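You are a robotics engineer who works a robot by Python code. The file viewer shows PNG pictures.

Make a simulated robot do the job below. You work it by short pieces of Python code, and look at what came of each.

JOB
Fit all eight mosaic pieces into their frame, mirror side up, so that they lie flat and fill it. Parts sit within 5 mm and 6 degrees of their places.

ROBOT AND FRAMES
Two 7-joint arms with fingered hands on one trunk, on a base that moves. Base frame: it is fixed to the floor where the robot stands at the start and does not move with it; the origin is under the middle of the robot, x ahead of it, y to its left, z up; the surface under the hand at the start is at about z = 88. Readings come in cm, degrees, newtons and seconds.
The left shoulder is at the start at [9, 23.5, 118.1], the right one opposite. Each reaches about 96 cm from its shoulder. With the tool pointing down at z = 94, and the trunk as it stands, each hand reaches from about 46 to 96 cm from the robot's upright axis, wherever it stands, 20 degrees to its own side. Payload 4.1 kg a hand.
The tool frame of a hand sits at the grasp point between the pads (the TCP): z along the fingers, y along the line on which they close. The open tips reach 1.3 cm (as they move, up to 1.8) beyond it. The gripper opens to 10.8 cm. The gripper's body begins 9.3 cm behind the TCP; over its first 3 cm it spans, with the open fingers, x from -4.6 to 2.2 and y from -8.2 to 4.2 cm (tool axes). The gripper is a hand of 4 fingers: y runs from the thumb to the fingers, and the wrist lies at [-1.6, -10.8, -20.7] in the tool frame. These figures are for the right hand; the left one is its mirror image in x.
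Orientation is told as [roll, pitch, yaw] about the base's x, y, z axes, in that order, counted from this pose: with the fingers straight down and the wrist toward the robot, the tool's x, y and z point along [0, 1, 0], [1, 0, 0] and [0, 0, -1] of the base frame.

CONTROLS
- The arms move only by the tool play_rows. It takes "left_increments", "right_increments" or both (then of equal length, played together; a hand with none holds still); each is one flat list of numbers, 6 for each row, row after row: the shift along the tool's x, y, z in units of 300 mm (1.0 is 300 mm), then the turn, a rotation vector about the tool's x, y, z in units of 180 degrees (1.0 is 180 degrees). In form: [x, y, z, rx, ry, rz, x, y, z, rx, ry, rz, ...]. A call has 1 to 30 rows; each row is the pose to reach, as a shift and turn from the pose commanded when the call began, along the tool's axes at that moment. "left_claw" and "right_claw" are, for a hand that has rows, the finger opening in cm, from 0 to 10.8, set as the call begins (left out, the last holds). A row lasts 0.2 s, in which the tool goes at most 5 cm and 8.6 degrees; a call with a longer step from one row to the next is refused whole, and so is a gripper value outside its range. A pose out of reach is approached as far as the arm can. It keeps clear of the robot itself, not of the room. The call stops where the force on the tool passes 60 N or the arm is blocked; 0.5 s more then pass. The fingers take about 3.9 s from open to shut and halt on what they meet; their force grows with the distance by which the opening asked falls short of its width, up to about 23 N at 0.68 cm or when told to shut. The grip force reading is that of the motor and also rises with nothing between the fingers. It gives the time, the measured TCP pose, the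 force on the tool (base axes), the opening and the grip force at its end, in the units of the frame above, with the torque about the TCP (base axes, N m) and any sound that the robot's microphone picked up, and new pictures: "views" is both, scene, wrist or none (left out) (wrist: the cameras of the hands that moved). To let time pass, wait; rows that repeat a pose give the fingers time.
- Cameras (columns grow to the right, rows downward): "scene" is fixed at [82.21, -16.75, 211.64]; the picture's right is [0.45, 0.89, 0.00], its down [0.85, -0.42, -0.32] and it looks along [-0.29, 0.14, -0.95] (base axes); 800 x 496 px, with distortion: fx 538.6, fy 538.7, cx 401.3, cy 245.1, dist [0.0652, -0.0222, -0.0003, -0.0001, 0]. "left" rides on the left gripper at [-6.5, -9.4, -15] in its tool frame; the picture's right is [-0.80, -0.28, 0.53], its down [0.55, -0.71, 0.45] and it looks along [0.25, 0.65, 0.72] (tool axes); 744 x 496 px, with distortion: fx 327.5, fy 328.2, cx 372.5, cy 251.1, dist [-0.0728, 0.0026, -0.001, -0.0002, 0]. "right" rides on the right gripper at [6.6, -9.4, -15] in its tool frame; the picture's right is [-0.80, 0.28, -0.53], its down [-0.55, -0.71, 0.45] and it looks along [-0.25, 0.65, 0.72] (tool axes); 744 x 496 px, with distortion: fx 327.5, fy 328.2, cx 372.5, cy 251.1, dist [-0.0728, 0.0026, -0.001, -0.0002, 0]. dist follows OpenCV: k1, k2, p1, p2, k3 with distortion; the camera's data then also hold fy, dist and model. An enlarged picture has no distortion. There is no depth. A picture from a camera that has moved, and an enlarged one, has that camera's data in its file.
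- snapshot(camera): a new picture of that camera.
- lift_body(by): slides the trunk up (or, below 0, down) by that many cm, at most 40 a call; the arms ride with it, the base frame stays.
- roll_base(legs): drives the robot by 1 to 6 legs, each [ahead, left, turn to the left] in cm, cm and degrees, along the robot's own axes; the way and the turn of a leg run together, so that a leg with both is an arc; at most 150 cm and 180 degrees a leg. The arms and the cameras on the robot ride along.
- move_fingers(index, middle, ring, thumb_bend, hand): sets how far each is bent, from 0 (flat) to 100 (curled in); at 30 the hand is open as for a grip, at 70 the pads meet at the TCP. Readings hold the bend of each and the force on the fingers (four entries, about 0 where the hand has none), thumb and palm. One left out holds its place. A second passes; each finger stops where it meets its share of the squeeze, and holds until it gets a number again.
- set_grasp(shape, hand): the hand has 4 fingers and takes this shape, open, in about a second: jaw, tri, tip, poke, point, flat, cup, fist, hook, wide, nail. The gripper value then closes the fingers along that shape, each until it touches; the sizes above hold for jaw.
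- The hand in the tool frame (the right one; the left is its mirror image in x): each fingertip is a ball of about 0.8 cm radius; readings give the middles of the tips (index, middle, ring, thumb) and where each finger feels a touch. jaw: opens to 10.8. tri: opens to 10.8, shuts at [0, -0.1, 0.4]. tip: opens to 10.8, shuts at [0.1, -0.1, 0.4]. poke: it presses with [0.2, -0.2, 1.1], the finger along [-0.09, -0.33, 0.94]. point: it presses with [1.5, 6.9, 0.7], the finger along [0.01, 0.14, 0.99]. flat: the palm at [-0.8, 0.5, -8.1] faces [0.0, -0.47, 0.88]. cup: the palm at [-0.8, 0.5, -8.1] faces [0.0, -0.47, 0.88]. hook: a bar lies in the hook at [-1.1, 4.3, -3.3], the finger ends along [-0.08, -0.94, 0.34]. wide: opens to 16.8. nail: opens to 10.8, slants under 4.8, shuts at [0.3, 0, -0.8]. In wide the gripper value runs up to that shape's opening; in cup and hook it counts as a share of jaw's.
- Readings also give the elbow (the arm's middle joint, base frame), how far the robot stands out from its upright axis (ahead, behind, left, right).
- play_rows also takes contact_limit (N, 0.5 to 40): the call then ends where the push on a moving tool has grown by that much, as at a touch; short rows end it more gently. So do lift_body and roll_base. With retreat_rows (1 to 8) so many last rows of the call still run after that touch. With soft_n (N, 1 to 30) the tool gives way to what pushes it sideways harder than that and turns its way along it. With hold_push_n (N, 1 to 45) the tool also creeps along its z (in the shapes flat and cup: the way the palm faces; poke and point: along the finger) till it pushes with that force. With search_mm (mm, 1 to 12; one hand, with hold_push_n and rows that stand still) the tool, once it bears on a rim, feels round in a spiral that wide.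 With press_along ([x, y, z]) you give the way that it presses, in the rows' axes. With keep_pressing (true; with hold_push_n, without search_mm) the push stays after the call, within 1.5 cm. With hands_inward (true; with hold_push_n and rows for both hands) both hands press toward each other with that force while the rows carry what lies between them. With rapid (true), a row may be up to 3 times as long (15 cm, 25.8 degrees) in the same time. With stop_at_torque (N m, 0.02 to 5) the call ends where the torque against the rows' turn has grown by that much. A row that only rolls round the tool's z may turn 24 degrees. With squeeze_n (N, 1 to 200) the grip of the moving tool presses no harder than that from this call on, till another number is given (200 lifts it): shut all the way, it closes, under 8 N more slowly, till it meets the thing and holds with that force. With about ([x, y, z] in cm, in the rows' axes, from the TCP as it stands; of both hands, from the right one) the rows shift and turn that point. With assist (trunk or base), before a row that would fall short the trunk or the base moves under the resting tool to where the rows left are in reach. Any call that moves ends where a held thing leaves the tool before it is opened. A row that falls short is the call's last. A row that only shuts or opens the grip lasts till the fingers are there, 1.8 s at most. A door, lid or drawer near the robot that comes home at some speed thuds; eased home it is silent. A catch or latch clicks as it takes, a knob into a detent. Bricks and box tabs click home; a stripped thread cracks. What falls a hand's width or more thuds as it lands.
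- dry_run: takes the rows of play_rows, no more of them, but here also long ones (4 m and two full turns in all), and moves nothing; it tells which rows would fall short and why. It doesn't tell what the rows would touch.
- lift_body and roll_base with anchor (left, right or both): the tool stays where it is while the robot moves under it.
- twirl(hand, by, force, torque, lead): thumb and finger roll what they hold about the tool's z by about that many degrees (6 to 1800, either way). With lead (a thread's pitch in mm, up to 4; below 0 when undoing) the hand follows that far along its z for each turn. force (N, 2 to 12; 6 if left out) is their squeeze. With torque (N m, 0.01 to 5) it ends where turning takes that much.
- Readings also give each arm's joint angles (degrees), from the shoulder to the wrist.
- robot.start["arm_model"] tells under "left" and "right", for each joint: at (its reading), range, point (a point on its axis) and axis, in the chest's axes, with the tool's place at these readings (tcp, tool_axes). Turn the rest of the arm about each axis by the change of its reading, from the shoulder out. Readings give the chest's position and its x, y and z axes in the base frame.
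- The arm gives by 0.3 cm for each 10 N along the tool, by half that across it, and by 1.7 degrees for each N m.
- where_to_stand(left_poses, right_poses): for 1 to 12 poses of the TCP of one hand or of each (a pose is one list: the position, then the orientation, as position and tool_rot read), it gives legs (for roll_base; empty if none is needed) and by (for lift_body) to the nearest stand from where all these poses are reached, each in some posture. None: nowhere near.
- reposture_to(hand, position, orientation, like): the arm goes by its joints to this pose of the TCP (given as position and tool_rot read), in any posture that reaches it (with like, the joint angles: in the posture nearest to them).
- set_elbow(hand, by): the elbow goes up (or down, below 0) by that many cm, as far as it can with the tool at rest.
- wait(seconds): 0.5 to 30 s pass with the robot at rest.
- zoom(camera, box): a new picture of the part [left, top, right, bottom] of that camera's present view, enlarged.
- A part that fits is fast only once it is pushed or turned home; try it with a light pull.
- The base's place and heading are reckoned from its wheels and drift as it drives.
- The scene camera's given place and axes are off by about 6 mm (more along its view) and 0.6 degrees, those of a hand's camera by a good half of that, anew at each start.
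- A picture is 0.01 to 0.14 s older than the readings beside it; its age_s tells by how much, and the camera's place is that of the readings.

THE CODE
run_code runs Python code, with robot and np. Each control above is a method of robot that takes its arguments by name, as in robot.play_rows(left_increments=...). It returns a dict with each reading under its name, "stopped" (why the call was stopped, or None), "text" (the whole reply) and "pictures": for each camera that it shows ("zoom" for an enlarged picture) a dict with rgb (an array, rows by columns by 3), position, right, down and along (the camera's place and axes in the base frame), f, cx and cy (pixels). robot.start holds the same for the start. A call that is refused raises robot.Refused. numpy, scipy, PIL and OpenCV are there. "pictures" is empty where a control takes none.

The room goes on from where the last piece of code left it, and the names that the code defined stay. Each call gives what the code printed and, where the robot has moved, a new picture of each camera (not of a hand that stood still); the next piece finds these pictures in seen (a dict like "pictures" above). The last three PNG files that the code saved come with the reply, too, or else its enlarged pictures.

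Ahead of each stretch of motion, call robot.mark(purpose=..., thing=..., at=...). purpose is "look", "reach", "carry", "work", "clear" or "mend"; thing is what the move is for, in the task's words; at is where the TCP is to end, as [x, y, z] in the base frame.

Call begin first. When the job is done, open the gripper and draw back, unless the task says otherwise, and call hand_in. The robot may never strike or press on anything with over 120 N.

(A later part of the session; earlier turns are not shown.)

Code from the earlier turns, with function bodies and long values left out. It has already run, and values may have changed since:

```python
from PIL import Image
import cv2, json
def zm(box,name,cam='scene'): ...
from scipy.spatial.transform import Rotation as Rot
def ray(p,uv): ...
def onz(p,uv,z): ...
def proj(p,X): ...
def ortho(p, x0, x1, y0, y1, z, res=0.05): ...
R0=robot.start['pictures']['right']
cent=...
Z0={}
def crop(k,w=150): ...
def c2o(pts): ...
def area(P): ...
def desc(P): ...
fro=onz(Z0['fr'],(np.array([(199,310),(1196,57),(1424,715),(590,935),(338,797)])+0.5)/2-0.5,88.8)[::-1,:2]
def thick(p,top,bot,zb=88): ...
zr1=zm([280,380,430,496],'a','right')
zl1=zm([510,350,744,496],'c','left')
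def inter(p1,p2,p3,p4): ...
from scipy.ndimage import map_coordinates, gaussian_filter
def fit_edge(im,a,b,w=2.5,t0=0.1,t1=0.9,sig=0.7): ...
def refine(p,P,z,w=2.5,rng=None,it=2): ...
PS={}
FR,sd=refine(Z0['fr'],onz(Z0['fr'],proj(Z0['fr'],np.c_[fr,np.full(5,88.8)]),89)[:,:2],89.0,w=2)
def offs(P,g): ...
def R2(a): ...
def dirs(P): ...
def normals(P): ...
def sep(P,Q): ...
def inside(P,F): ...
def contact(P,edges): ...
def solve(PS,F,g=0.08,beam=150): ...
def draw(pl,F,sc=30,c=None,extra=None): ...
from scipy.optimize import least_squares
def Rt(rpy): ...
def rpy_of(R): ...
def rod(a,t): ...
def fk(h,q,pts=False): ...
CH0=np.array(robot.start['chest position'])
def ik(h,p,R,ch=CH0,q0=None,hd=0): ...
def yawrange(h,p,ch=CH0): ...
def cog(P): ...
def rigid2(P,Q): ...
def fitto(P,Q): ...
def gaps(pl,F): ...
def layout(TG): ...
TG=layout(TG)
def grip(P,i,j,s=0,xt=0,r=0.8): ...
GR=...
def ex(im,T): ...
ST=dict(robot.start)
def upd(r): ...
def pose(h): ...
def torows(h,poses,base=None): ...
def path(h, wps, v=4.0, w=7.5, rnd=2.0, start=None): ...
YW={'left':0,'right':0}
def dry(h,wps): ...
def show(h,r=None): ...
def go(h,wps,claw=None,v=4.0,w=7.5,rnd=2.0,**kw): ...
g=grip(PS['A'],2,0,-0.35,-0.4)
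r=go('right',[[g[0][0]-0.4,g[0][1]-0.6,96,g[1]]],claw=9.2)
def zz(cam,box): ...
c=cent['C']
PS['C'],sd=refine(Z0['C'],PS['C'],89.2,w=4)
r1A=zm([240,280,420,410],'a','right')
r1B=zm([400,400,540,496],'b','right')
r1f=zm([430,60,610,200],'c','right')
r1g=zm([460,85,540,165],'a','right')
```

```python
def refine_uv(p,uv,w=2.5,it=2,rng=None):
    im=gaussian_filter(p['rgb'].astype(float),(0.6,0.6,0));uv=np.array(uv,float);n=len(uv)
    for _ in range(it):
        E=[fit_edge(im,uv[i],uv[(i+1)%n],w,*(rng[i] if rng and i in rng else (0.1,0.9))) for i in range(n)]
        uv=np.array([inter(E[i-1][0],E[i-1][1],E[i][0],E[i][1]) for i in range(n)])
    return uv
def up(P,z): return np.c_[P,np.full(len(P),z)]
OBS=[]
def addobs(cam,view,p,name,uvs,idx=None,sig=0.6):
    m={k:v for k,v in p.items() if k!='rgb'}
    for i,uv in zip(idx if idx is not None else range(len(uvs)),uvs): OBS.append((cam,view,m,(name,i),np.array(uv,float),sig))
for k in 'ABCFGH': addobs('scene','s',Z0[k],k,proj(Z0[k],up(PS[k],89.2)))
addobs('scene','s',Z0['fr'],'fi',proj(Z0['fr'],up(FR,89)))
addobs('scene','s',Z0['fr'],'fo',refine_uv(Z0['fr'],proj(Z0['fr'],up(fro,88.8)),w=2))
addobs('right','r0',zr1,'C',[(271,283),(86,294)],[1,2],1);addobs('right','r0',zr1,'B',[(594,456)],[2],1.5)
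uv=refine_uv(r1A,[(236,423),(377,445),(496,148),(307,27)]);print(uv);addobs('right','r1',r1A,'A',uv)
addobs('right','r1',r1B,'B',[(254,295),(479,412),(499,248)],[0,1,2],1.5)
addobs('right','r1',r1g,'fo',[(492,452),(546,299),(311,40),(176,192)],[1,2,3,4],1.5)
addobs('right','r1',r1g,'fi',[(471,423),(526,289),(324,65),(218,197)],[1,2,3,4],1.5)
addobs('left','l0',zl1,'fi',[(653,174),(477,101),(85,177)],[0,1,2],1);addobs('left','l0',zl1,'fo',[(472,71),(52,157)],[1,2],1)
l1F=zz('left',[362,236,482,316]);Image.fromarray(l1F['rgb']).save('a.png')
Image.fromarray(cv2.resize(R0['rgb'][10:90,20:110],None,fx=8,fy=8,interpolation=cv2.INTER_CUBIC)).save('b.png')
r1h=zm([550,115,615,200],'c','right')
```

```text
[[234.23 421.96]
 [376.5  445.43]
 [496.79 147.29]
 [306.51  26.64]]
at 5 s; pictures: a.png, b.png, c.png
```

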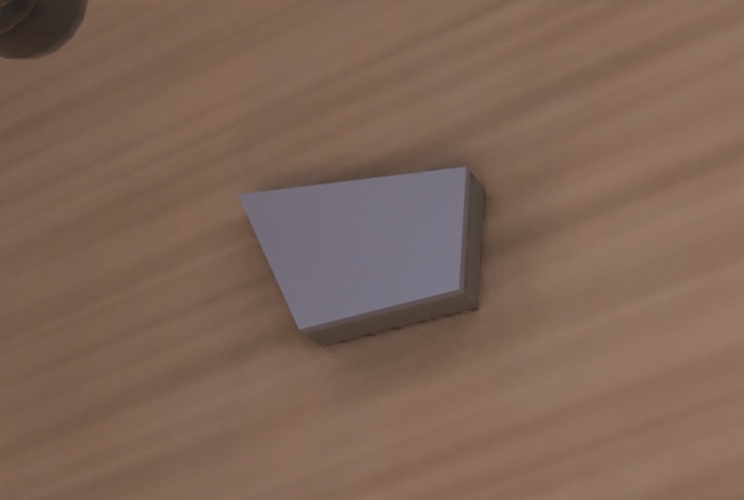

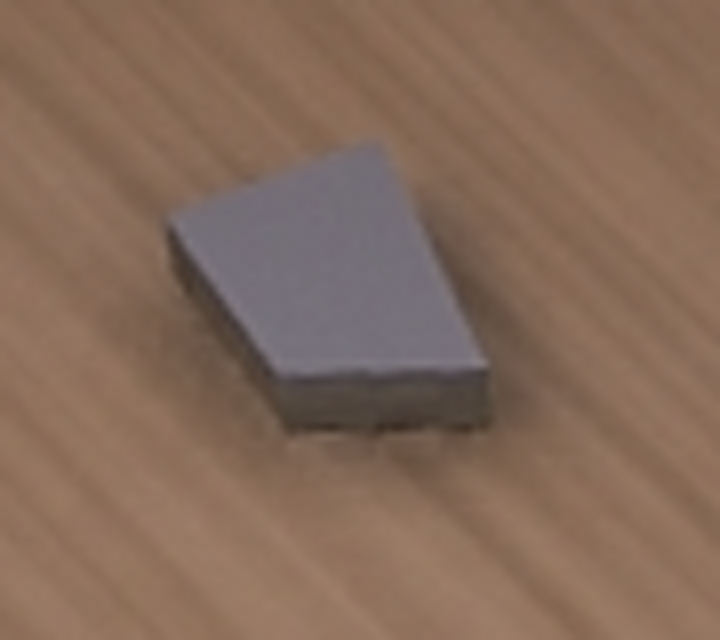

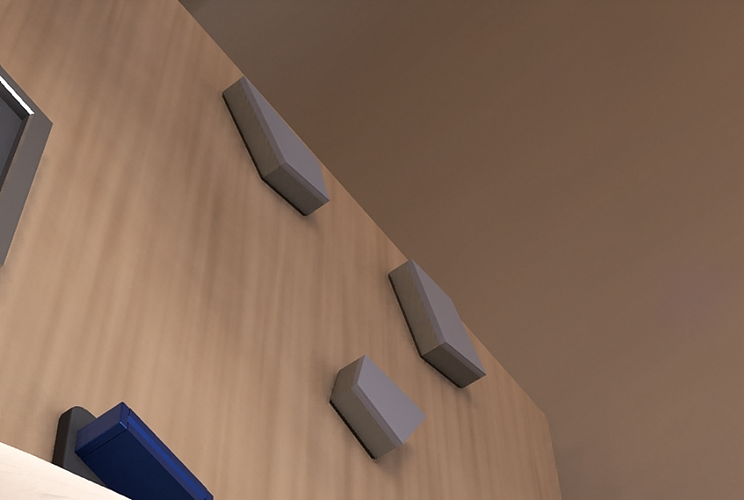

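```python
addobs('left','l1',l1F,'F',refine_uv(l1F,[(465,167),(239,194),(299,329),(459,289)]),None,1)
addobs('right','r0',R0,'F',(np.array([(489,365),(380,137),(168,216),(280,370)])+0.5)/8-0.5+[20,10],None,0.6)
addobs('right','r1',r1h,'F',[(402,443),(425,414),(365,355)],[0,1,2],2)
addobs('right','r1',r1h,'G',[(329,199),(244,76)],[1,3],2);addobs('right','r1',r1h,'H',[(486,374),(411,260)],[1,3],2)
CAL={c:np.zeros(6) for c in('scene','left','right')}
def cor(p,d):
    if isinstance(d,str): d=CAL[d]
    M=np.array([p['right'],p['down'],p['along']]).T;q=dict(p)
    q['position']=np.array(p['position'])+M@d[:3];M2=M@Rot.from_rotvec(np.radians(d[3:])).as_matrix()
    q['right'],q['down'],q['along']=M2.T;return q
ZPRI=[88,0.5]
def bundle(verbose=True):
    global PT,ZT,VIEW,HF
    names=sorted({o[3] for o in OBS});views=sorted({o[1] for o in OBS if o[0]!='scene'});cams=list(CAL)
    x0=[]
    for n in names:
        o=next(o for o in OBS if o[3]==n);x0+=list(onz(o[2],o[4],89.2)[0,:2])
    nv=len(views);x0=np.r_[np.zeros(18+6*nv),88,1.0,x0];i0=18+6*nv
    grp={}
    for o in OBS: grp.setdefault(id(o[2]),[]).append(o)
    G=[(cams.index(g[0][0]),views.index(g[0][1]) if g[0][0]!='scene' else -1,g[0][2],np.array([names.index(o[3]) for o in g]),np.array([o[4] for o in g]),np.array([o[5] for o in g])[:,None],g[0]) for g in grp.values()]
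    isf=np.array([n[0] in('fi','fo') for n in names])
    def f(x,det=False):
        X=np.c_[x[i0+2:].reshape(-1,2),x[i0]+np.where(isf,x[i0+1],1.2)];r=[]
        for ci,vi,m,ix,uv,sg,o in G:
            d=x[6*ci:6*ci+6]+(x[18+6*vi:24+6*vi] if vi>=0 else 0);e=proj(cor(m,d),X[ix])-uv;r.append((e/sg).ravel())
            if det and np.abs(e/sg).max()>2: print('  resid',o[0],o[1],o[3][0],e.round(1).tolist())
        r+=[x[:6]/[.5,.5,.8,.5,.5,.5],x[6:12]/.3,x[12:18]/.3,(x[18:i0].reshape(-1,6)/[.035,.035,.035,.06,.06,.06]).ravel(),[(x[i0]-ZPRI[0])/ZPRI[1],(x[i0+1]-1)/0.05]]
        return np.concatenate(r)
    r=least_squares(f,x0,loss='soft_l1',f_scale=2);x=r.x;f(x,verbose)
    sd=np.sqrt(np.diag(np.linalg.inv(r.jac.T@r.jac)))
    for i,c in enumerate(cams):
        CAL[c]=x[6*i:6*i+6]
        if verbose:print(c,CAL[c],sd[6*i:6*i+6])
    VIEW={v:x[18+6*i:24+6*i] for i,v in enumerate(views)}
    ZT=x[i0];HF=x[i0+1];print('table',ZT.round(3),sd[i0].round(3),'frame h',HF.round(3),'cost',round(r.cost,1))
    PT={}
    for n,xy in zip(names,x[i0+2:].reshape(-1,2)): PT.setdefault(n[0],[]).append(xy)
    PT={k:np.array(v) for k,v in PT.items()}
bundle();print(VIEW)
for k in PT: print(k,PT[k].mean(0),desc(PT[k]))
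print(thick(cor(r1A,'right'),(234.2,422),(212,432),ZT),thick(cor(r1B,'right'),(254,295),(205,294),ZT))
```

```text
resid right r1 fo [[0.0, -0.2], [-0.6, 0.5], [-0.8, -0.2], [10.4, -10.9]]
scene [-0.15  0.01  0.33 -0.04 -0.05  0.35] [0.32 0.32 0.34 0.15 0.14 0.16]
left [ 0.01  0.21  0.07 -0.16  0.01  0.12] [0.23 0.23 0.2  0.24 0.18 0.2 ]
right [-0.29 -0.45 -0.23  0.01  0.02 -0.18] [0.15 0.15 0.16 0.11 0.1  0.14]
table 88.036 0.242 frame h 0.911 cost 36.2
{'l0': array([ 0.01, -0.01,  0.  ,  0.03,  0.02, -0.  ]), 'l1': array([-0.01,  0.01, -0.  , -0.03, -0.02,  0.01]), 'r0': array([-0.01, -0.  ,  0.01,  0.01, -0.01, -0.09]), 'r1': array([ 0.  , -0.  , -0.01, -0.01,  0.01,  0.08])}
A [ 34.03 -50.36] len [2.77 6.66 5.   7.75] ang [ 90.  107.7  88.6  73.7] dir [  16.5   88.7 -179.8  -73.5] area 27.38
B [ 49.82 -51.9 ] len [5.55 2.83 6.63 3.99] ang [98.  98.6 91.4 72. ] dir [  0.9  82.3 170.9 -81.1] area 20.35
C [ 49.74 -35.78] len [5.48 5.93 6.37 2.97] ang [124.   73.9  75.6  86.6] dir [   6.4  112.5 -143.1  -49.7] area 25.04
F [83.58 25.69] len [6.84 4.84 4.55 3.47] ang [ 90.   60.9 109.5  99.6] dir [  60.6  179.7 -109.8  -29.4] area 22.26
G [80.23 46.59] len [4.   4.39 6.38 7.19] ang [ 98.   99.7 106.2  56.1] dir [ 12.2  92.5 166.3 -69.8] area 27.70
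H [93.49 44.72] len [4.18 6.42 3.65 7.6 ] ang [ 81.8  93.4 104.3  80.5] dir [ 16.7 103.3 179.  -81.5] area 27.07
fi [51.24 11.44] len [ 4.54 14.97 11.91 18.19  8.69] ang [134.9 135.2  90.   90.   90. ] dir [  33.4   78.2  168.3 -101.7  -11.7] area 211.34
fo [51.3  11.33] len [ 5.43 16.48 14.02 20.32 10.19] ang [135.  135.   90.   90.1  90. ] dir [  33.3   78.3  168.3 -101.7  -11.7] area 277.52
(np.float64(1.16), np.float64(2.0359860539470542)) (np.float64(1.21), np.float64(1.6723341241369634))
at 5 s; pictures: none, as the robot has not moved
```

```python
OBS=[o for o in OBS if not(o[1]=='r1' and o[3]==('fo',4))];bundle()
for k in 'ABCFGH':PS[k]=PT[k]
FR=PT['fi']
g=grip(PS['A'],2,0,-0.35,-0.55);print(g)
cA=g[0]-0.05*np.array([-1,0])
r=go('right',[[*cA,90.1,g[1]]],v=2.5);show('right')
r2A=zz('right',[230,225,420,400]);Image.fromarray(r2A['rgb']).save('a.png')
r=go('right',[[*cA,88.85,g[1]]],v=0.15,contact_limit=2.5);show('right');print(r['text'][:300])
```

```text
scene [-0.11  0.06  0.38 -0.02 -0.09  0.35] [0.31 0.32 0.34 0.15 0.14 0.16]
left [ 0.04  0.19  0.06 -0.15  0.03  0.11] [0.23 0.23 0.2  0.24 0.18 0.2 ]
right [-0.29 -0.45 -0.23 -0.    0.04 -0.21] [0.15 0.15 0.16 0.11 0.1  0.14]
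table 88.072 0.242 frame h 0.922 cost 13.7
(array([ 34.29, -50.34]), np.float64(90.19405329452859), np.float64(6.98531196371235), [array([ 33.33, -46.05]), array([ 35.23, -46.05]), array([ 34.86, -54.63])])
t 6.0 stopped None
   position [34.31, -50.39, 90.03]
   tool_rot [0.2, -0.2, 90.1]
   force [0.3, 0.6, 0.7]
   finger_gap 9.31
   grasp_force 0.1
   finger forces [0.0, 0.1, 0.0, 0.0, 0.0, 0.0]
   fingertips [[0.97, 5.3, 0.31], [-0.86, 5.32, 0.4], [-2.75, -0.87, -5.92], [-0.6, -5.25, 0.31]]
   joint angles [-20.2, 71.7, 28.8, 118.1, 115.4, -94.1, -70.5]
STOPPED stopped in row 9 (right hand): the force on the tool changed by as much as was asked; the commanded pose now lies on the row's line, as far along as the tool got
t 8.4 stopped stopped in row 9 (right hand): the force on the tool changed by as much as was asked; the commanded pose now lies on the row's line, as far along as the tool got
   position [34.17, -50.41, 89.21]
   tool_rot [0.1, -0.3, 90.1]
   force [-1.0, 0.0, 1.2]
   finger_gap 9.3
   grasp_force 0.1
   finger forces [0.0, 0.9, 0.1, 0.0, 0.0, 0.1]
   fingertips [[0.97, 5.3, 0.31], [-0.86, 5.32, 0.4], [-2.75, -0.87, -5.92], [-0.6, -5.25, 0.31]]
   joint angles [-20.2, 71.1, 28.0, 118.0, 114.6, -93.8, -71.1]
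   right_touch: [-, [-1.31, 5.45, 1.29], -, -]
time: 8.4
left_position: [63.39, 22.92, 119.08]
left_tool_rot: [0.1, 0.1, 0.0]
left_force: [-0.4, -0.2, 0.0]
left_torque: [0.0, -0.02, 0.04]
left_finger_gap: 10.77
left_grasp_force: 0.1
left_shape: jaw
left_bend: [30.0, 30.0, 30.0, 30.0]
left_finger forces: [0.0, 0.0, 0.0, 0.0, 0.1, 0.0]
left_finger
at 8 s; pictures: scene, right, a.png
```

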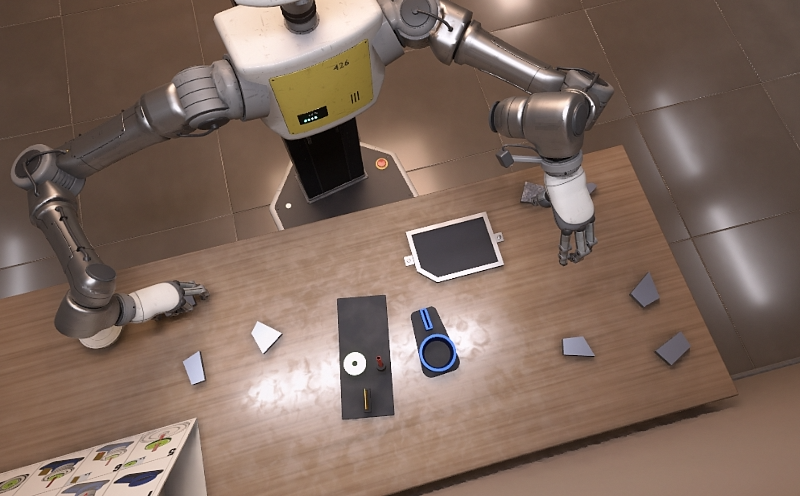

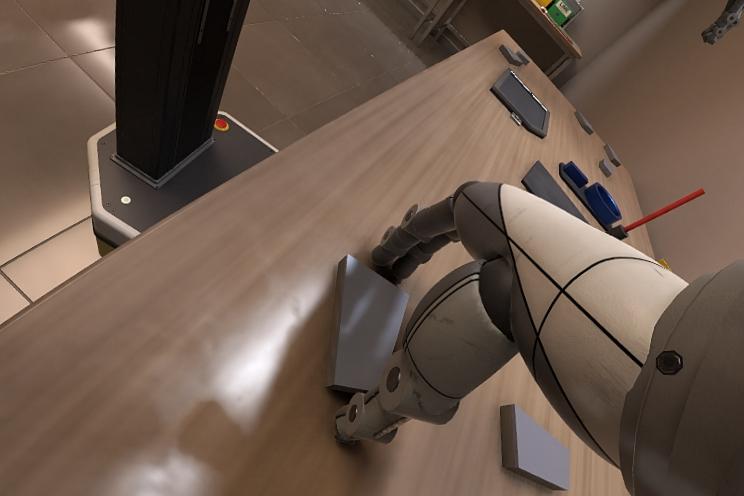

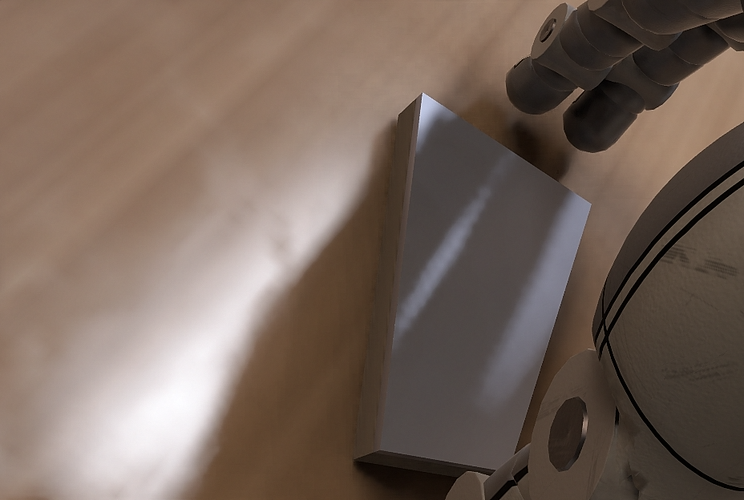

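```python
uv=refine_uv(r2A,[(380,450),(509,472),(591,205),(422,92)],rng={0:(0.1,0.75),1:(0.3,0.9)});addobs('right','r2',r2A,'A',uv,None,0.8)
ZPRI=[87.95,0.04];bundle()
def shut(h,p,yaw,n=8,roll=0,pitch=0,claw=0):
    rows=torows(h,[(p,Rt([roll,pitch,yaw]))]*4)
    r=upd(robot.play_rows(**{h+'_increments':rows,h+'_claw':claw},squeeze_n=n));return r
r=shut('right',[*cA,89.35],g[1]);show('right')
r3A=zz('right',[270,225,470,460]);Image.fromarray(r3A['rgb']).save('a.png')
```

```text
scene [-0.05 -0.02 -0.09 -0.01 -0.06  0.37] [0.31 0.32 0.32 0.15 0.14 0.16]
left [-0.14  0.24  0.03 -0.19 -0.03  0.18] [0.22 0.22 0.16 0.24 0.18 0.2 ]
right [-0.35 -0.47 -0.38  0.01  0.08 -0.2 ] [0.07 0.11 0.11 0.11 0.1  0.14]
table 87.947 0.04 frame h 0.935 cost 24.0
t 9.6 stopped None
   position [34.38, -50.24, 89.46]
   tool_rot [-0.1, 0.3, 90.0]
   force [-0.3, 0.2, -0.7]
   finger_gap 6.82
   grasp_force 3.5
   finger forces [0.9, 0.9, 0.1, 0.0, 1.7, 0.0]
   fingertips [[0.91, 3.96, 0.39], [-0.94, 3.88, 0.41], [-2.75, -0.87, -5.92], [-0.49, -4.48, 0.36]]
   joint angles [-20.0, 71.4, 27.9, 118.4, 114.2, -93.6, -70.6]
   right_touch: [[0.86, 3.19, 0.39], [-1.08, 3.19, 0.31], -, [-0.26, -3.84, 0.3]]
at 10 s; pictures: scene, right, a.png
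```

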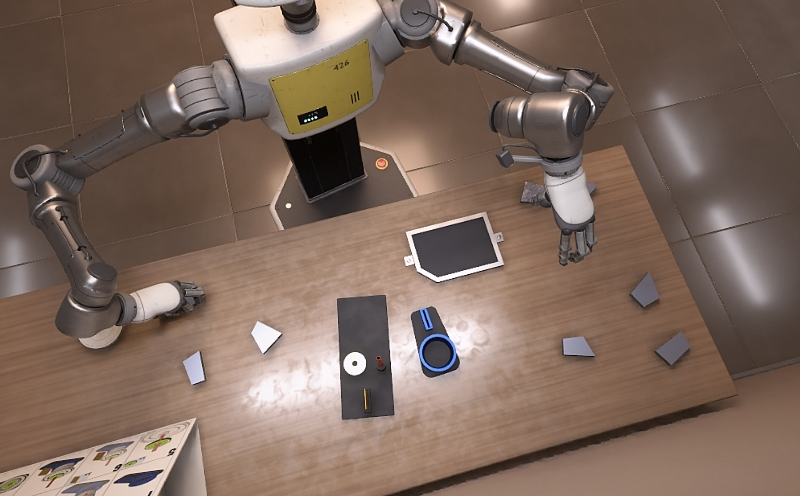

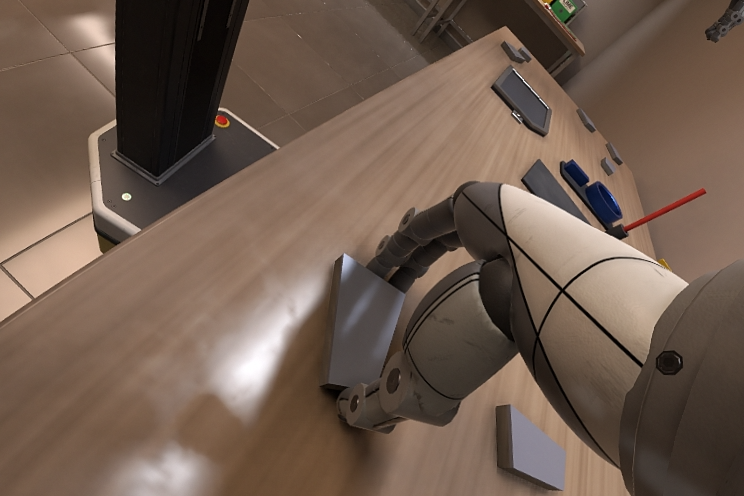

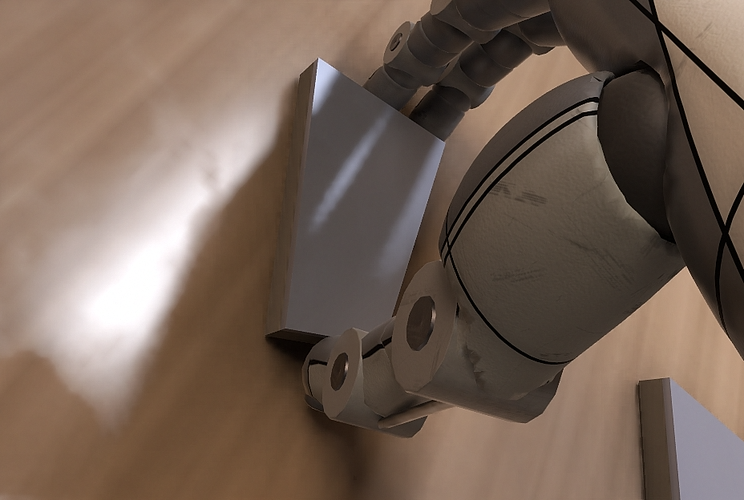

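```python
r=upd(robot.snapshot(camera='right'));print(r['text'][:200]);print(list(r.keys()))
TG=layout(TG)
gt=grip(TG['A'],2,0,-0.35,-0.55);print(gt)
robot.mark(purpose='carry',thing='mosaic piece for the near right corner',at=[float(gt[0][0]),float(gt[0][1]),90.2])
p0,R0_=pose('right')
rows=[(p0+[0,0,d],R0_) for d in(0,0,0,0.15,0.5,1.1,2,3,3.8,4.2)]
r=upd(robot.play_rows(right_increments=torows('right',rows)));show('right')
r4A=zz('right',[270,225,470,460]);Image.fromarray(r4A['rgb']).save('a.png')
```

```text
taken
['stopped', 'text', 'taken', 'pictures']
gaps [0.132, 0.168] rms 0.023
(array([46.28,  8.05]), np.float64(62.06179559804212), np.float64(6.9853119637123395), [array([47.45, 12.29]), array([49.13, 11.4 ]), array([44.75,  4.  ])])
t 12.1 stopped None
   position [34.42, -50.34, 93.56]
   tool_rot [-0.1, 0.3, 90.2]
   force [0.0, 0.0, -0.7]
   finger_gap 6.39
   grasp_force 7.7
   finger forces [4.3, 3.2, 0.1, 0.0, 7.4, 0.0]
   fingertips [[0.94, 3.85, 0.36], [-1.03, 3.7, 0.4], [-2.64, -0.39, -7.15], [-0.43, -4.28, 0.31]]
   joint angles [-20.3, 73.9, 33.3, 118.9, 118.9, -96.0, -67.7]
   right_touch: [[1.02, 3.33, 0.46], [-0.94, 3.14, 0.34], -, [-0.3, -3.75, 0.28]]
at 12 s; pictures: scene, right, a.png
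```

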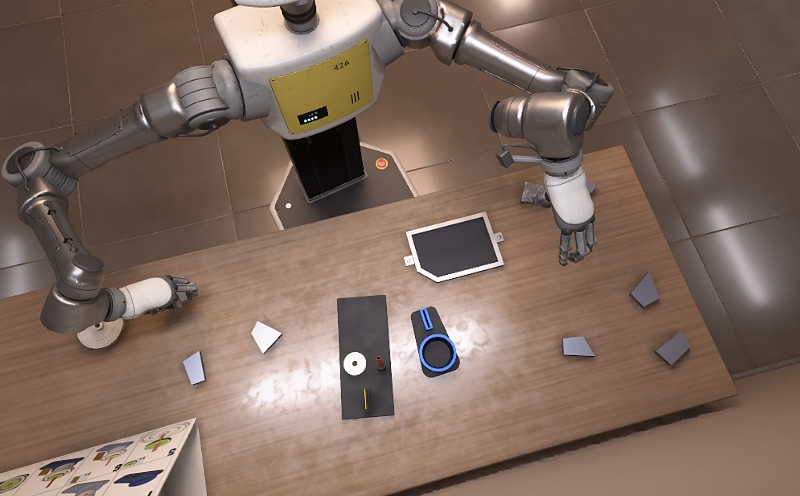

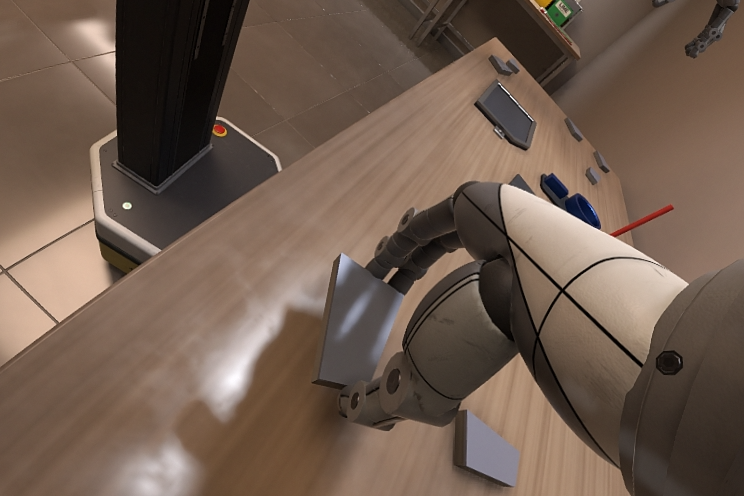

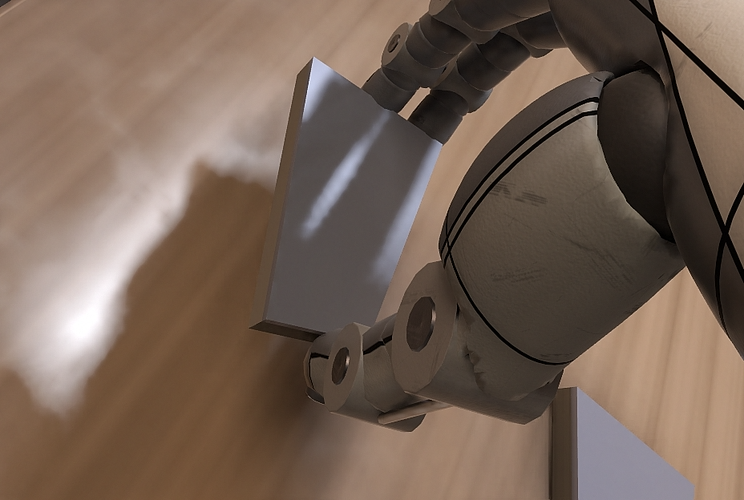

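```python
def model(k): return up(PS[k]-cog(PS[k]),0)
def place3(k,x): return model(k)@(Rot.from_rotvec(np.radians([x[3],x[4],0])).as_matrix()@rod([0,0,1],np.radians(x[5]))).T+x[:3]
def lines_of(p,uv,w=2.5,rng=None,skip=()):
    im=gaussian_filter(p['rgb'].astype(float),(0.6,0.6,0));uv=np.array(uv,float);n=len(uv);out={}
    for i in range(n):
        if i in skip: continue
        t=rng[i] if rng and i in rng else (0.08,0.92);a,b=uv[i],uv[(i+1)%n]
        for ww in(w,2):a,b,sd=fit_edge(im,a,b,ww,*t)
        out[i]=(a+t[0]*(b-a),a+t[1]*(b-a),sd)
    return out
def fit6(k,views,x0,zs=0.5,ts=4):
    n=len(PS[k]);x0=np.array(x0,float)
    def f(x):
        X=place3(k,x);r=[]
        for p,L in views:
            uv=proj(p,X)
            for i,(a,b,sd) in L.items():
                d=uv[(i+1)%n]-uv[i];nn=np.array([-d[1],d[0]])/np.linalg.norm(d);r+=[(a-uv[i])@nn/0.6,(b-uv[i])@nn/0.6]
        return np.r_[r,(x[2]-x0[2])/zs,(x[3:5]-x0[3:5])/ts]
    r=least_squares(f,x0,loss='soft_l1',f_scale=2);sd=np.sqrt(np.diag(np.linalg.inv(r.jac.T@r.jac)))
    print('fit',k,r.x,'sd',sd,'res px',(r.fun[:-3]*0.6).round(1));return r.x
def overlay(p,polys,name,L=None,sc=1.6):
    im=cv2.resize(p['rgb'],None,fx=sc,fy=sc,interpolation=cv2.INTER_CUBIC);T=lambda uv:np.round(((np.array(uv)+0.5)*sc-0.5)*16).astype(np.int32)
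    for X,c in polys: cv2.polylines(im,[T(proj(p,X))],True,c,1,cv2.LINE_AA,4)
    for a,b,_ in (L or {}).values():
        for q in(a,b):cv2.circle(im,tuple(map(int,T(q))),48,(255,255,0),1,cv2.LINE_AA,4)
    Image.fromarray(im).save(name+'.png')
HELD={}
def held(h,k,p,uv,rng=None,skip=(),w=2.5,ztool=0.3,zs=0.15,name='a'):
    pc=cor(p,h);P,R=pose(h);L=lines_of(p,uv,w,rng,skip)
    Q=onz(pc,uv,P[2]-ztool)[:,:2];th,t=rigid2(model(k)[:,:2],Q)
    x=fit6(k,[(pc,L)],[*t,P[2]-ztool,0,0,th],zs=zs);X=place3(k,x);HELD[k]=(X-P)@R;print(HELD[k])
    overlay(pc,[(X,(0,255,0)),(X+1.2*np.cross(X[2]-X[0],X[1]-X[0])/np.linalg.norm(np.cross(X[2]-X[0],X[1]-X[0])),(255,0,0))],name,L);return x
x=held('right','A',r4A,[(264,319),(366,344),(443,144),(314,57)],{0:(0.08,0.55),1:(0.2,0.92)})
```

```text
fit A [ 33.39 -50.24  93.27  -0.23  -3.22  -3.18] sd [0.03 0.04 0.07 0.54 0.49 0.22] res px [-0.  0.  0.  0.  0. -0.  0.  0.]
[[ 2.   -4.09  0.34]
 [-0.69 -3.46  0.2 ]
 [-1.23  3.17  0.16]
 [ 3.75  3.45  0.43]]
at 12 s; pictures: a.png
```

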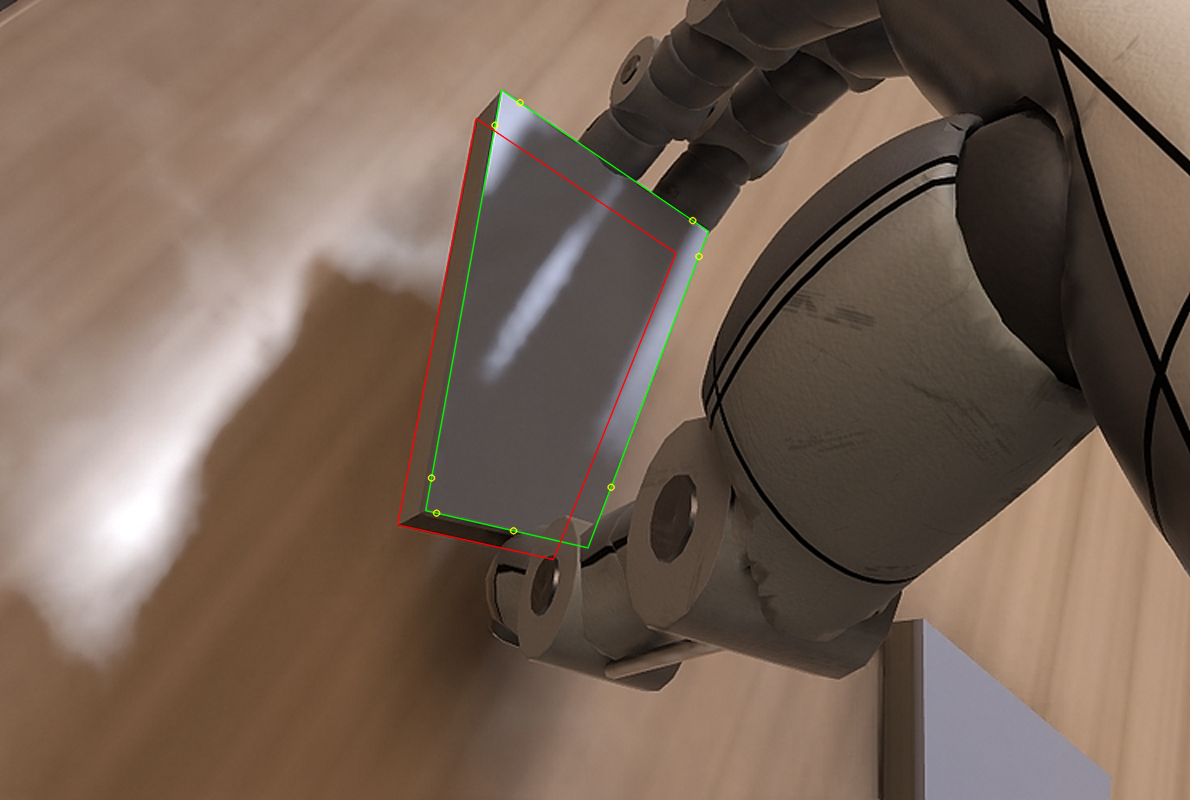

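```python
def toolfor(h,k,X,yaw_near):
    A=HELD[k];R=Rot.align_vectors(X-X.mean(0),A-A.mean(0))[0].as_matrix();p=X.mean(0)-R@A.mean(0);e=rpy_of(R)
    return np.array([*p,e[2]+360*np.round((yaw_near-e[2])/360),e[0],e[1]])
def dz(w,d): w=np.array(w,float).copy();w[2]+=d;return w
def boxfor(cam,X,m=12,minw=128):
    p=cor(robot.snapshot(camera=cam)['pictures'][cam],cam);H,W=p['rgb'].shape[:2];uv=proj(p,X);lo=uv.min(0)-m;hi=uv.max(0)+m
    c=(lo+hi)/2;w=min(W,max(hi[0]-lo[0],(hi[1]-lo[1])*W/H,minw));s=np.array([w,w*H/W])/2;c=np.clip(c,s,np.array([W,H])-s)
    return [*(c-s),*(c+s)]
def look(cam,X,**kw): return zz(cam,boxfor(cam,X,**kw))
w=toolfor('right','A',up(TG['A'],ZT+1.0+1.2+0.6),62);print(w)
r=go('right',[[44,-4,94.5,w[3]+3,w[4],w[5]],dz(w,1.5),w]);show('right')
ZF=ZT+HF
r5=look('right',up(PT['fo'],ZF));r5A=zz('right',[270,225,470,460]);s5=look('scene',up(PT['fo'],ZF),m=3)
P,R=pose('right');X=HELD['A']@R.T+P
fpol=lambda:[(up(PT['fi'],ZT+HF),(0,255,255)),(up(PT['fo'],ZT+HF),(0,255,255))]
overlay(cor(r5,'right'),[(X,(0,255,0))]+fpol(),'a');overlay(cor(r5A,'right'),[(X,(0,255,0))]+fpol(),'b');overlay(cor(s5,'scene'),[(X,(0,255,0))]+fpol(),'c')
```

```text
[47.02  7.95 90.98 65.25  3.12  0.06]
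t 16.2 stopped None
   position [42.58, -10.78, 94.37]
   tool_rot [2.8, 0.3, 71.6]
   force [-0.8, -0.7, -0.4]
   finger_gap 6.4
   grasp_force 8.1
   finger forces [4.1, 3.2, 0.0, 0.1, 7.3, 0.0]
   fingertips [[0.94, 3.85, 0.36], [-1.03, 3.7, 0.4], [-2.64, -0.39, -7.15], [-0.43, -4.28, 0.31]]
   joint angles [-67.1, 146.2, 53.7, 140.3, 63.6, -15.1, 34.8]
   right_touch: [[0.93, 3.31, 0.39], [-0.82, 3.15, 0.4], -, [-0.36, -3.8, 0.29]]
at 16 s; pictures: scene, right, a.png, b.png, c.png
```

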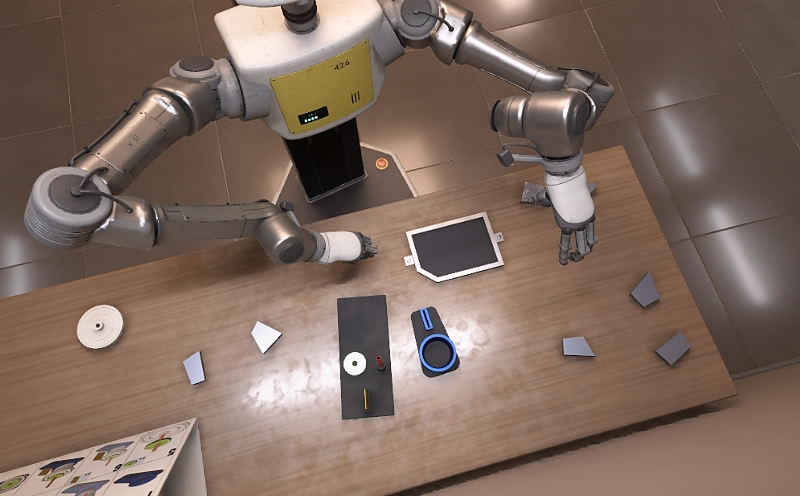

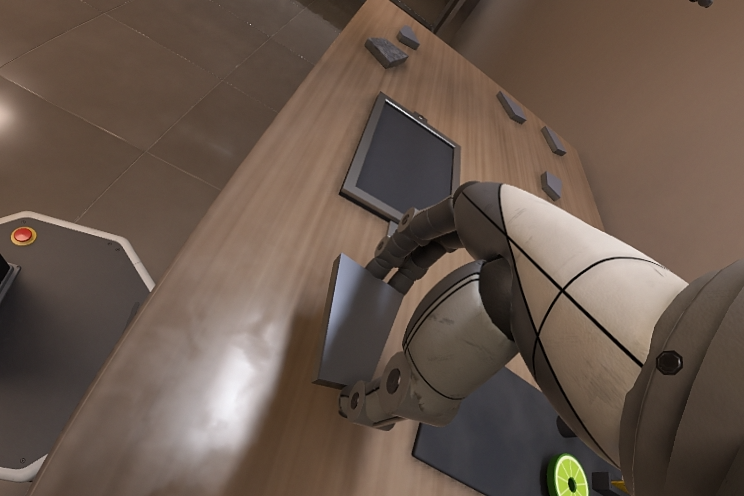

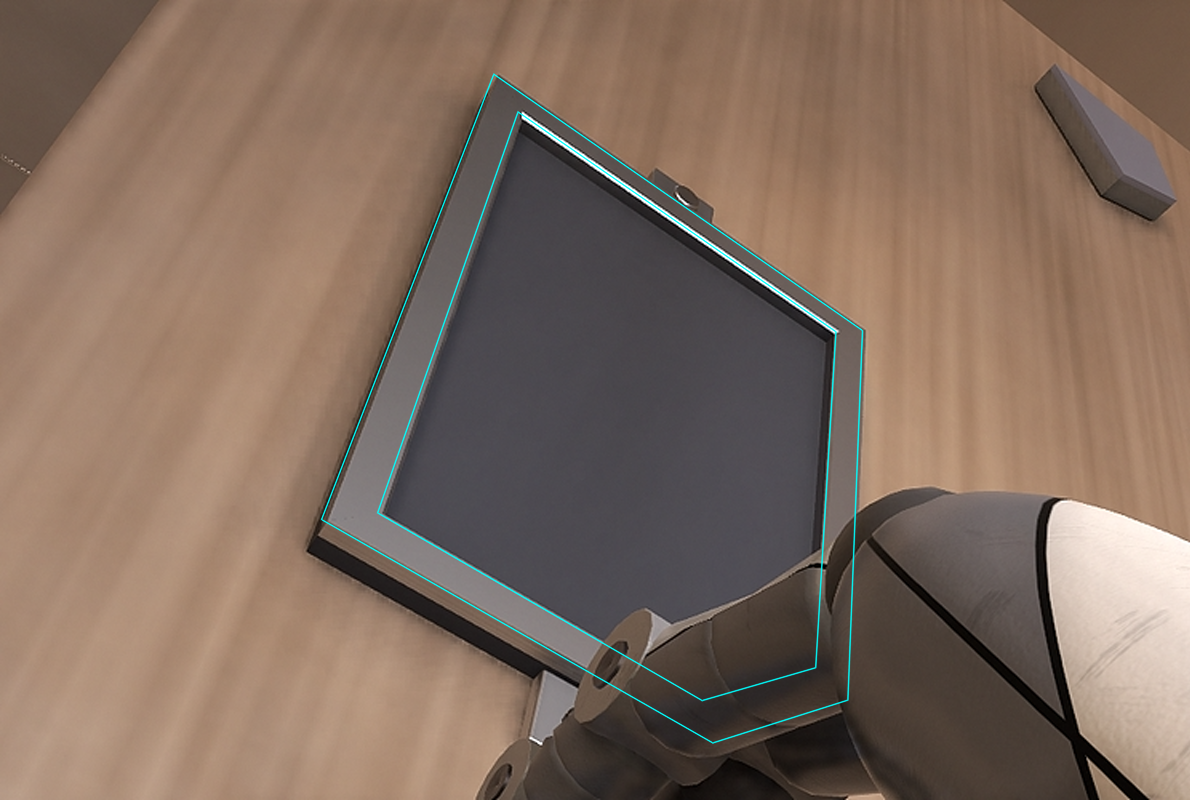

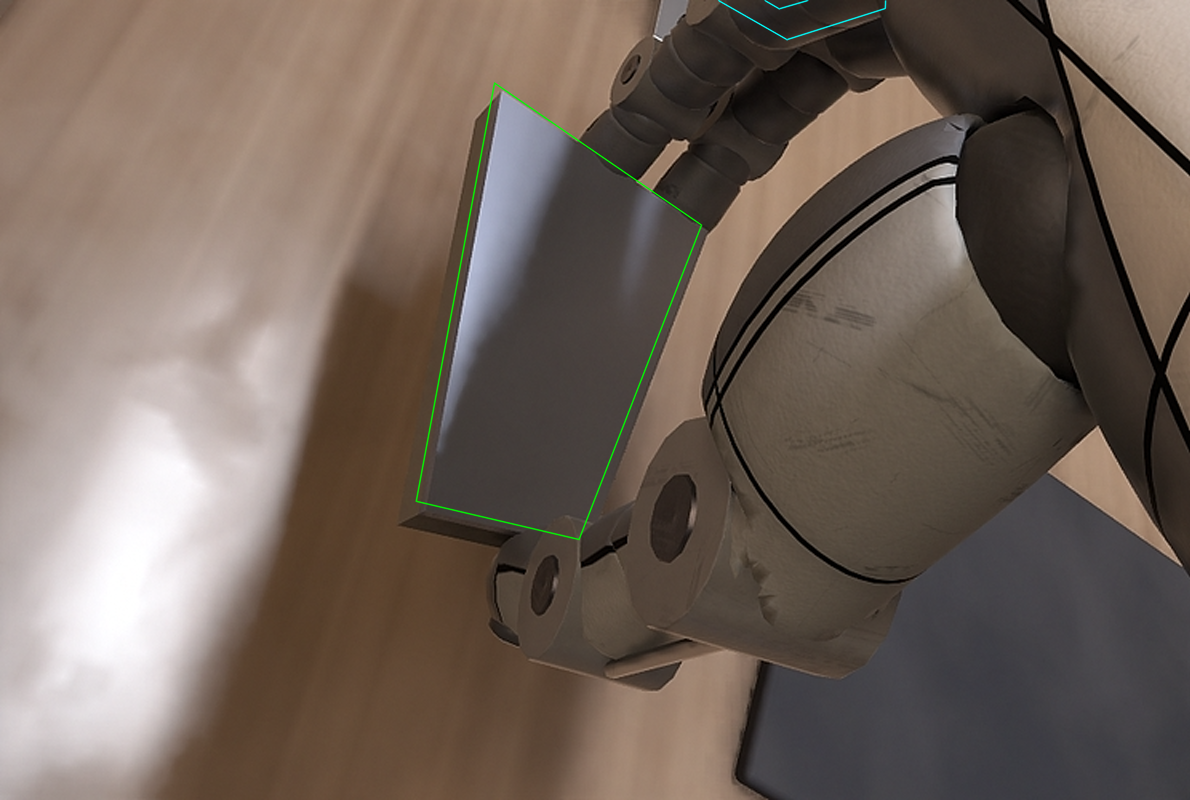

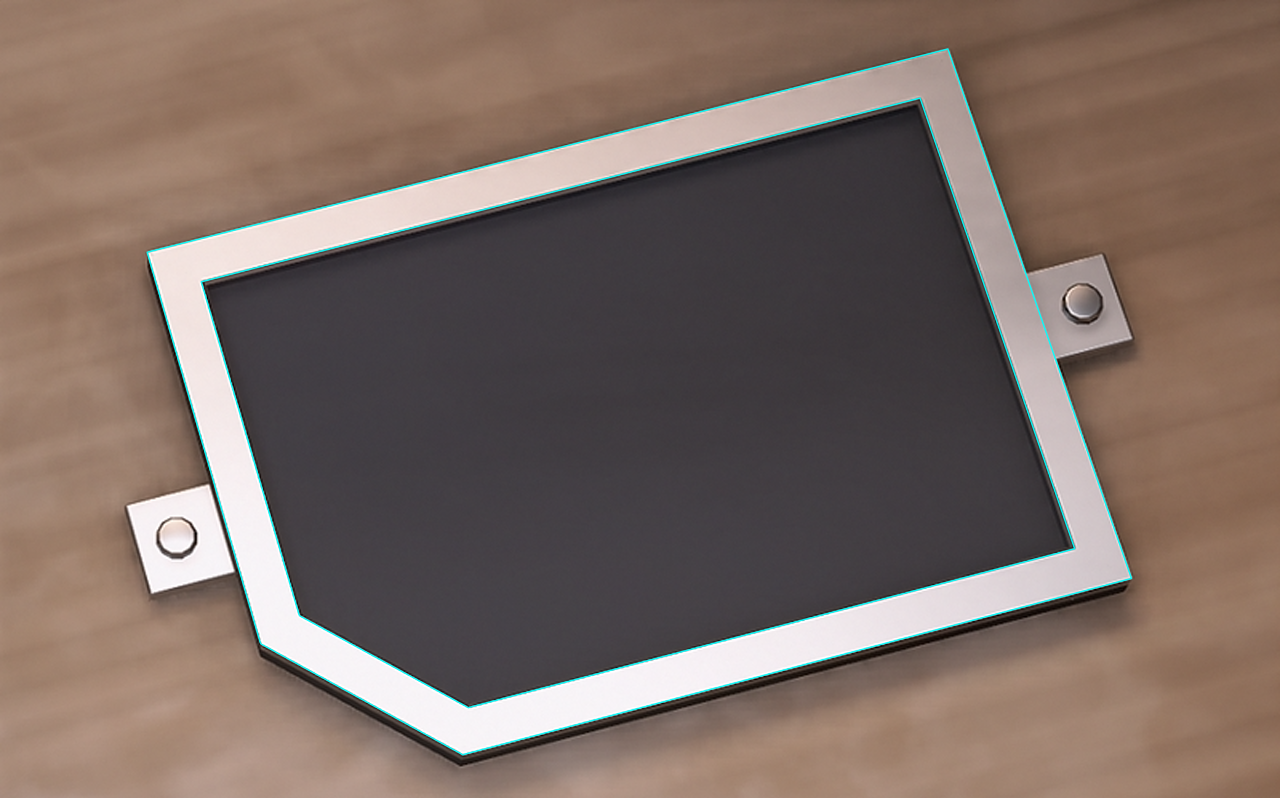

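```python
print(r['text'])
YW['right']=71.6
dry('right',[dz(w,2),w])
data=[(R0,[55.96,-25.2,116.78],[0,0.1,0]),(r1A,[34.12,-50.8,96.02],[-0.4,0.1,90.6]),(r2A,[34.31,-50.39,90.03],[0.2,-0.2,90.1]),(r3A,[34.38,-50.24,89.46],[-0.1,0.3,90.0]),(r4A,[34.42,-50.34,93.56],[-0.1,0.3,90.2]),(r5A,[42.58,-10.78,94.37],[2.8,0.3,71.6]),(r5,[42.58,-10.78,94.37],[2.8,0.3,71.6]),(seen['right'],[42.58,-10.78,94.37],[2.8,0.3,71.6])]
for p,P,e in data:
    R=Rt(e);print(((p['position']-P)@R).round(3).tolist(),(p['along']@R).round(4).tolist(),(p['right']@R).round(4).tolist(),p['position'].tolist())
```

```text
time: 16.2
left_position: [63.44, 22.86, 119.14]
left_tool_rot: [0.0, 0.0, 0.1]
left_force: [0.5, -0.6, -0.1]
left_torque: [0.01, -0.02, -0.01]
left_finger_gap: 10.77
left_grasp_force: 0.0
left_shape: jaw
left_bend: [30.0, 30.0, 30.0, 30.0]
left_finger forces: [0.0, 0.0, 0.0, 0.0, 0.0, 0.0]
left_fingertips: [[-0.89, 6.13, 0.38], [1.01, 6.24, 0.4], [2.75, 6.25, 0.04], [0.68, -6.13, 0.21]]
left_joint angles: [68.7, 50.6, -23.2, 116.8, 62.1, -115.4, 57.6]
left_elbow: [40.49, 45.34, 115.09]
right_position: [42.58, -10.78, 94.37]
right_tool_rot: [2.8, 0.3, 71.6]
right_force: [-0.8, -0.7, -0.4]
right_torque: [0.01, -0.01, -0.01]
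right_finger_gap: 6.4
right_grasp_force: 8.1
right_shape: tri
right_bend: [47.0, 48.0, 100.0, 45.0]
right_finger forces: [4.1, 3.2, 0.0, 0.1, 7.3, 0.0]
right_fingertips: [[0.94, 3.85, 0.36], [-1.03, 3.7, 0.4], [-2.64, -0.39, -7.15], [-0.43, -4.28, 0.31]]
right_touch: [[0.93, 3.31, 0.39], [-0.82, 3.15, 0.4], -, [-0.36, -3.8, 0.29]]
right_joint angles: [-67.1, 146.2, 53.7, 140.3, 63.6, -15.1, 34.8]
right_elbow: [29.77, -47.75, 134.42]
right hand out of reach, approached as far as the arm can: row 12 (row 12: joint 1, 2 at its end (1 is at the shoulder); short by 3.7 cm and 2.0 degrees)
right joints allow a turn about the tool's z of: [0.0, 0.0]
trunk travel left (down, up): [-67.4, 26.6]
robot x, y, heading: [0.3, -0.09, -0.2]
stands out: [71.5, 28.9, 53.5, 56.1]
chest position: [0.38, -0.03, 116.73]
chest axes: [[1.0, -0.0001, -0.0036], [0.0001, 1.0, 0.0002], [0.0036, -0.0002, 1.0]]
4 rows: right hand would fall short: row 1, 2, 3, 4 (row 1: joint 1, 2 at its end (1 is at the shoulder); short by 3.4 cm and 1.0 degrees; another posture of the arm reaches the last pose; with assist the robot looks for a place from which the rows are in reach)
right fingertips at the last pose, as now bent (base frame): [[47.8, 11.7, 90.8], [49.5, 10.8, 90.7], [49.7, 6.2, 98.1], [45.7, 3.7, 90.8]]
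[6.59, -9.526, -15.053] [-0.2488, 0.6492, 0.7189] [-0.799, 0.282, -0.5311] [46.46, -18.61, 131.85]
[6.572, -9.297, -15.19] [-0.2461, 0.6495, 0.7194] [-0.799, 0.2844, -0.53] [27.54, -60.14, 111.18]
[6.749, -9.286, -14.949] [-0.2489, 0.65, 0.718] [-0.7975, 0.2832, -0.5328] [27.63, -59.74, 104.97]
[6.584, -9.309, -15.123] [-0.2468, 0.6496, 0.719] [-0.7979, 0.2849, -0.5312] [27.77, -59.47, 104.62]
[6.726, -9.256, -15.104] [-0.249, 0.6479, 0.7198] [-0.7991, 0.2823, -0.5307] [27.7, -59.54, 108.7]
[6.538, -9.343, -15.09] [-0.2485, 0.6496, 0.7184] [-0.7983, 0.2828, -0.5319] [34.16, -17.74, 109.81]
[6.538, -9.343, -15.09] [-0.2485, 0.6496, 0.7184] [-0.7983, 0.2828, -0.5319] [34.16, -17.74, 109.81]
[6.538, -9.343, -15.09] [-0.2485, 0.6496, 0.7184] [-0.7983, 0.2828, -0.5319] [34.16, -17.74, 109.81]
at 16 s; pictures: scene
```

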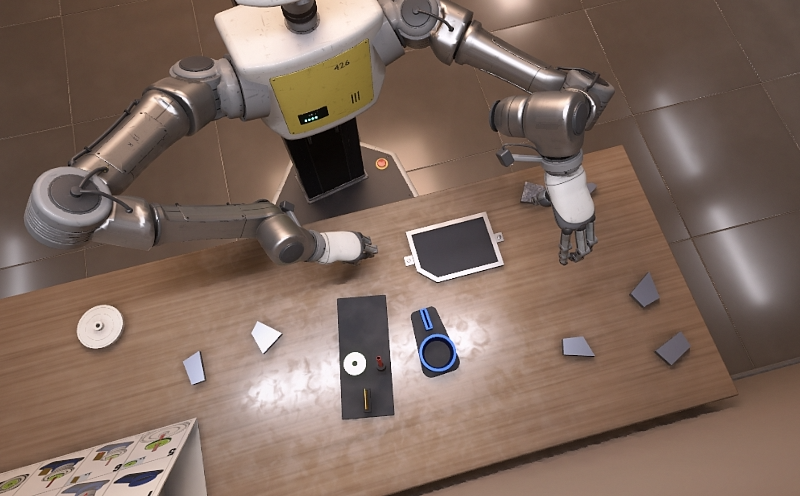

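```python
def jac(h,q):
    a,b=fk(h,q);J=[]
    for i in range(7):
        d=np.zeros(7);d[i]=0.01;a2,b2=fk(h,q+d);J.append(np.r_[a2-a,30*Rot.from_matrix(b2@b.T).as_rotvec()]/0.01)
    return np.array(J).T
def selfmotion(h,q,sgn,n=60):
    q=np.array(q,float);p0,R0_=fk(h,q);prev=None
    for s in range(n):
        J=jac(h,q);v=np.linalg.svd(J)[2][-1]
        if prev is None: v*=np.sign(fk(h,q+v,True)[2][3,2]-fk(h,q,True)[2][3,2])*sgn
        else: v*=np.sign(v@prev)
        prev=v;q=q+5*v;a,b=fk(h,q);q-=np.linalg.pinv(jac(h,q))@np.r_[a-p0,30*Rot.from_matrix(b@R0_.T).as_rotvec()]
        if s%5==0: print(q.round(0),(fk(h,q,True)[2][3]+CH0).round(1))
selfmotion('right',ST['right_joint angles'],-1)
q,e=ik('right',w[:3],Rt([w[4],w[5],w[3]]));print(q,e,fk('right',q,True)[2][3]+CH0)
```

```text
[-69. 145.  57. 140.  66. -17.  33.] [ 29.6 -48.4 133.8]
[-83. 143.  72. 140.  71. -26.  25.] [ 29.3 -50.8 129.6]
[-98. 142.  89. 140.  73. -36.  21.] [ 29.  -52.5 124.9]
[-113.  143.  106.  141.   73.  -45.   17.] [ 28.4 -53.4 119.8]
[-127.  148.  123.  141.   73.  -56.   14.] [ 27.7 -53.4 113.9]
[-140.  156.  138.  142.   72.  -69.   10.] [ 26.8 -51.8 107. ]
[-149.  167.  151.  142.   70.  -83.    6.] [ 25.6 -47.9  99.5]
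[-155.  181.  161.  142.   67.  -99.    1.] [ 24.5 -41.4  92.8]
[-158.  196.  169.  142.   62. -115.   -5.] [ 23.6 -32.8  88.1]
[-158.  211.  176.  141.   54. -129.  -14.] [ 23.2 -23.5  86.4]
[-156.  224.  183.  139.   41. -139.  -26.] [ 23.2 -15.2  87.2]
[-152.  234.  189.  137.   26. -145.  -41.] [23.5 -8.9 89.4]
[ 64.24  35.54 -69.96 128.72  52.11 -65.79  41.44] 0.001594918972419713 [ 43.05 -36.83 106.32]
at 16 s; pictures: none, as the robot has not moved
```

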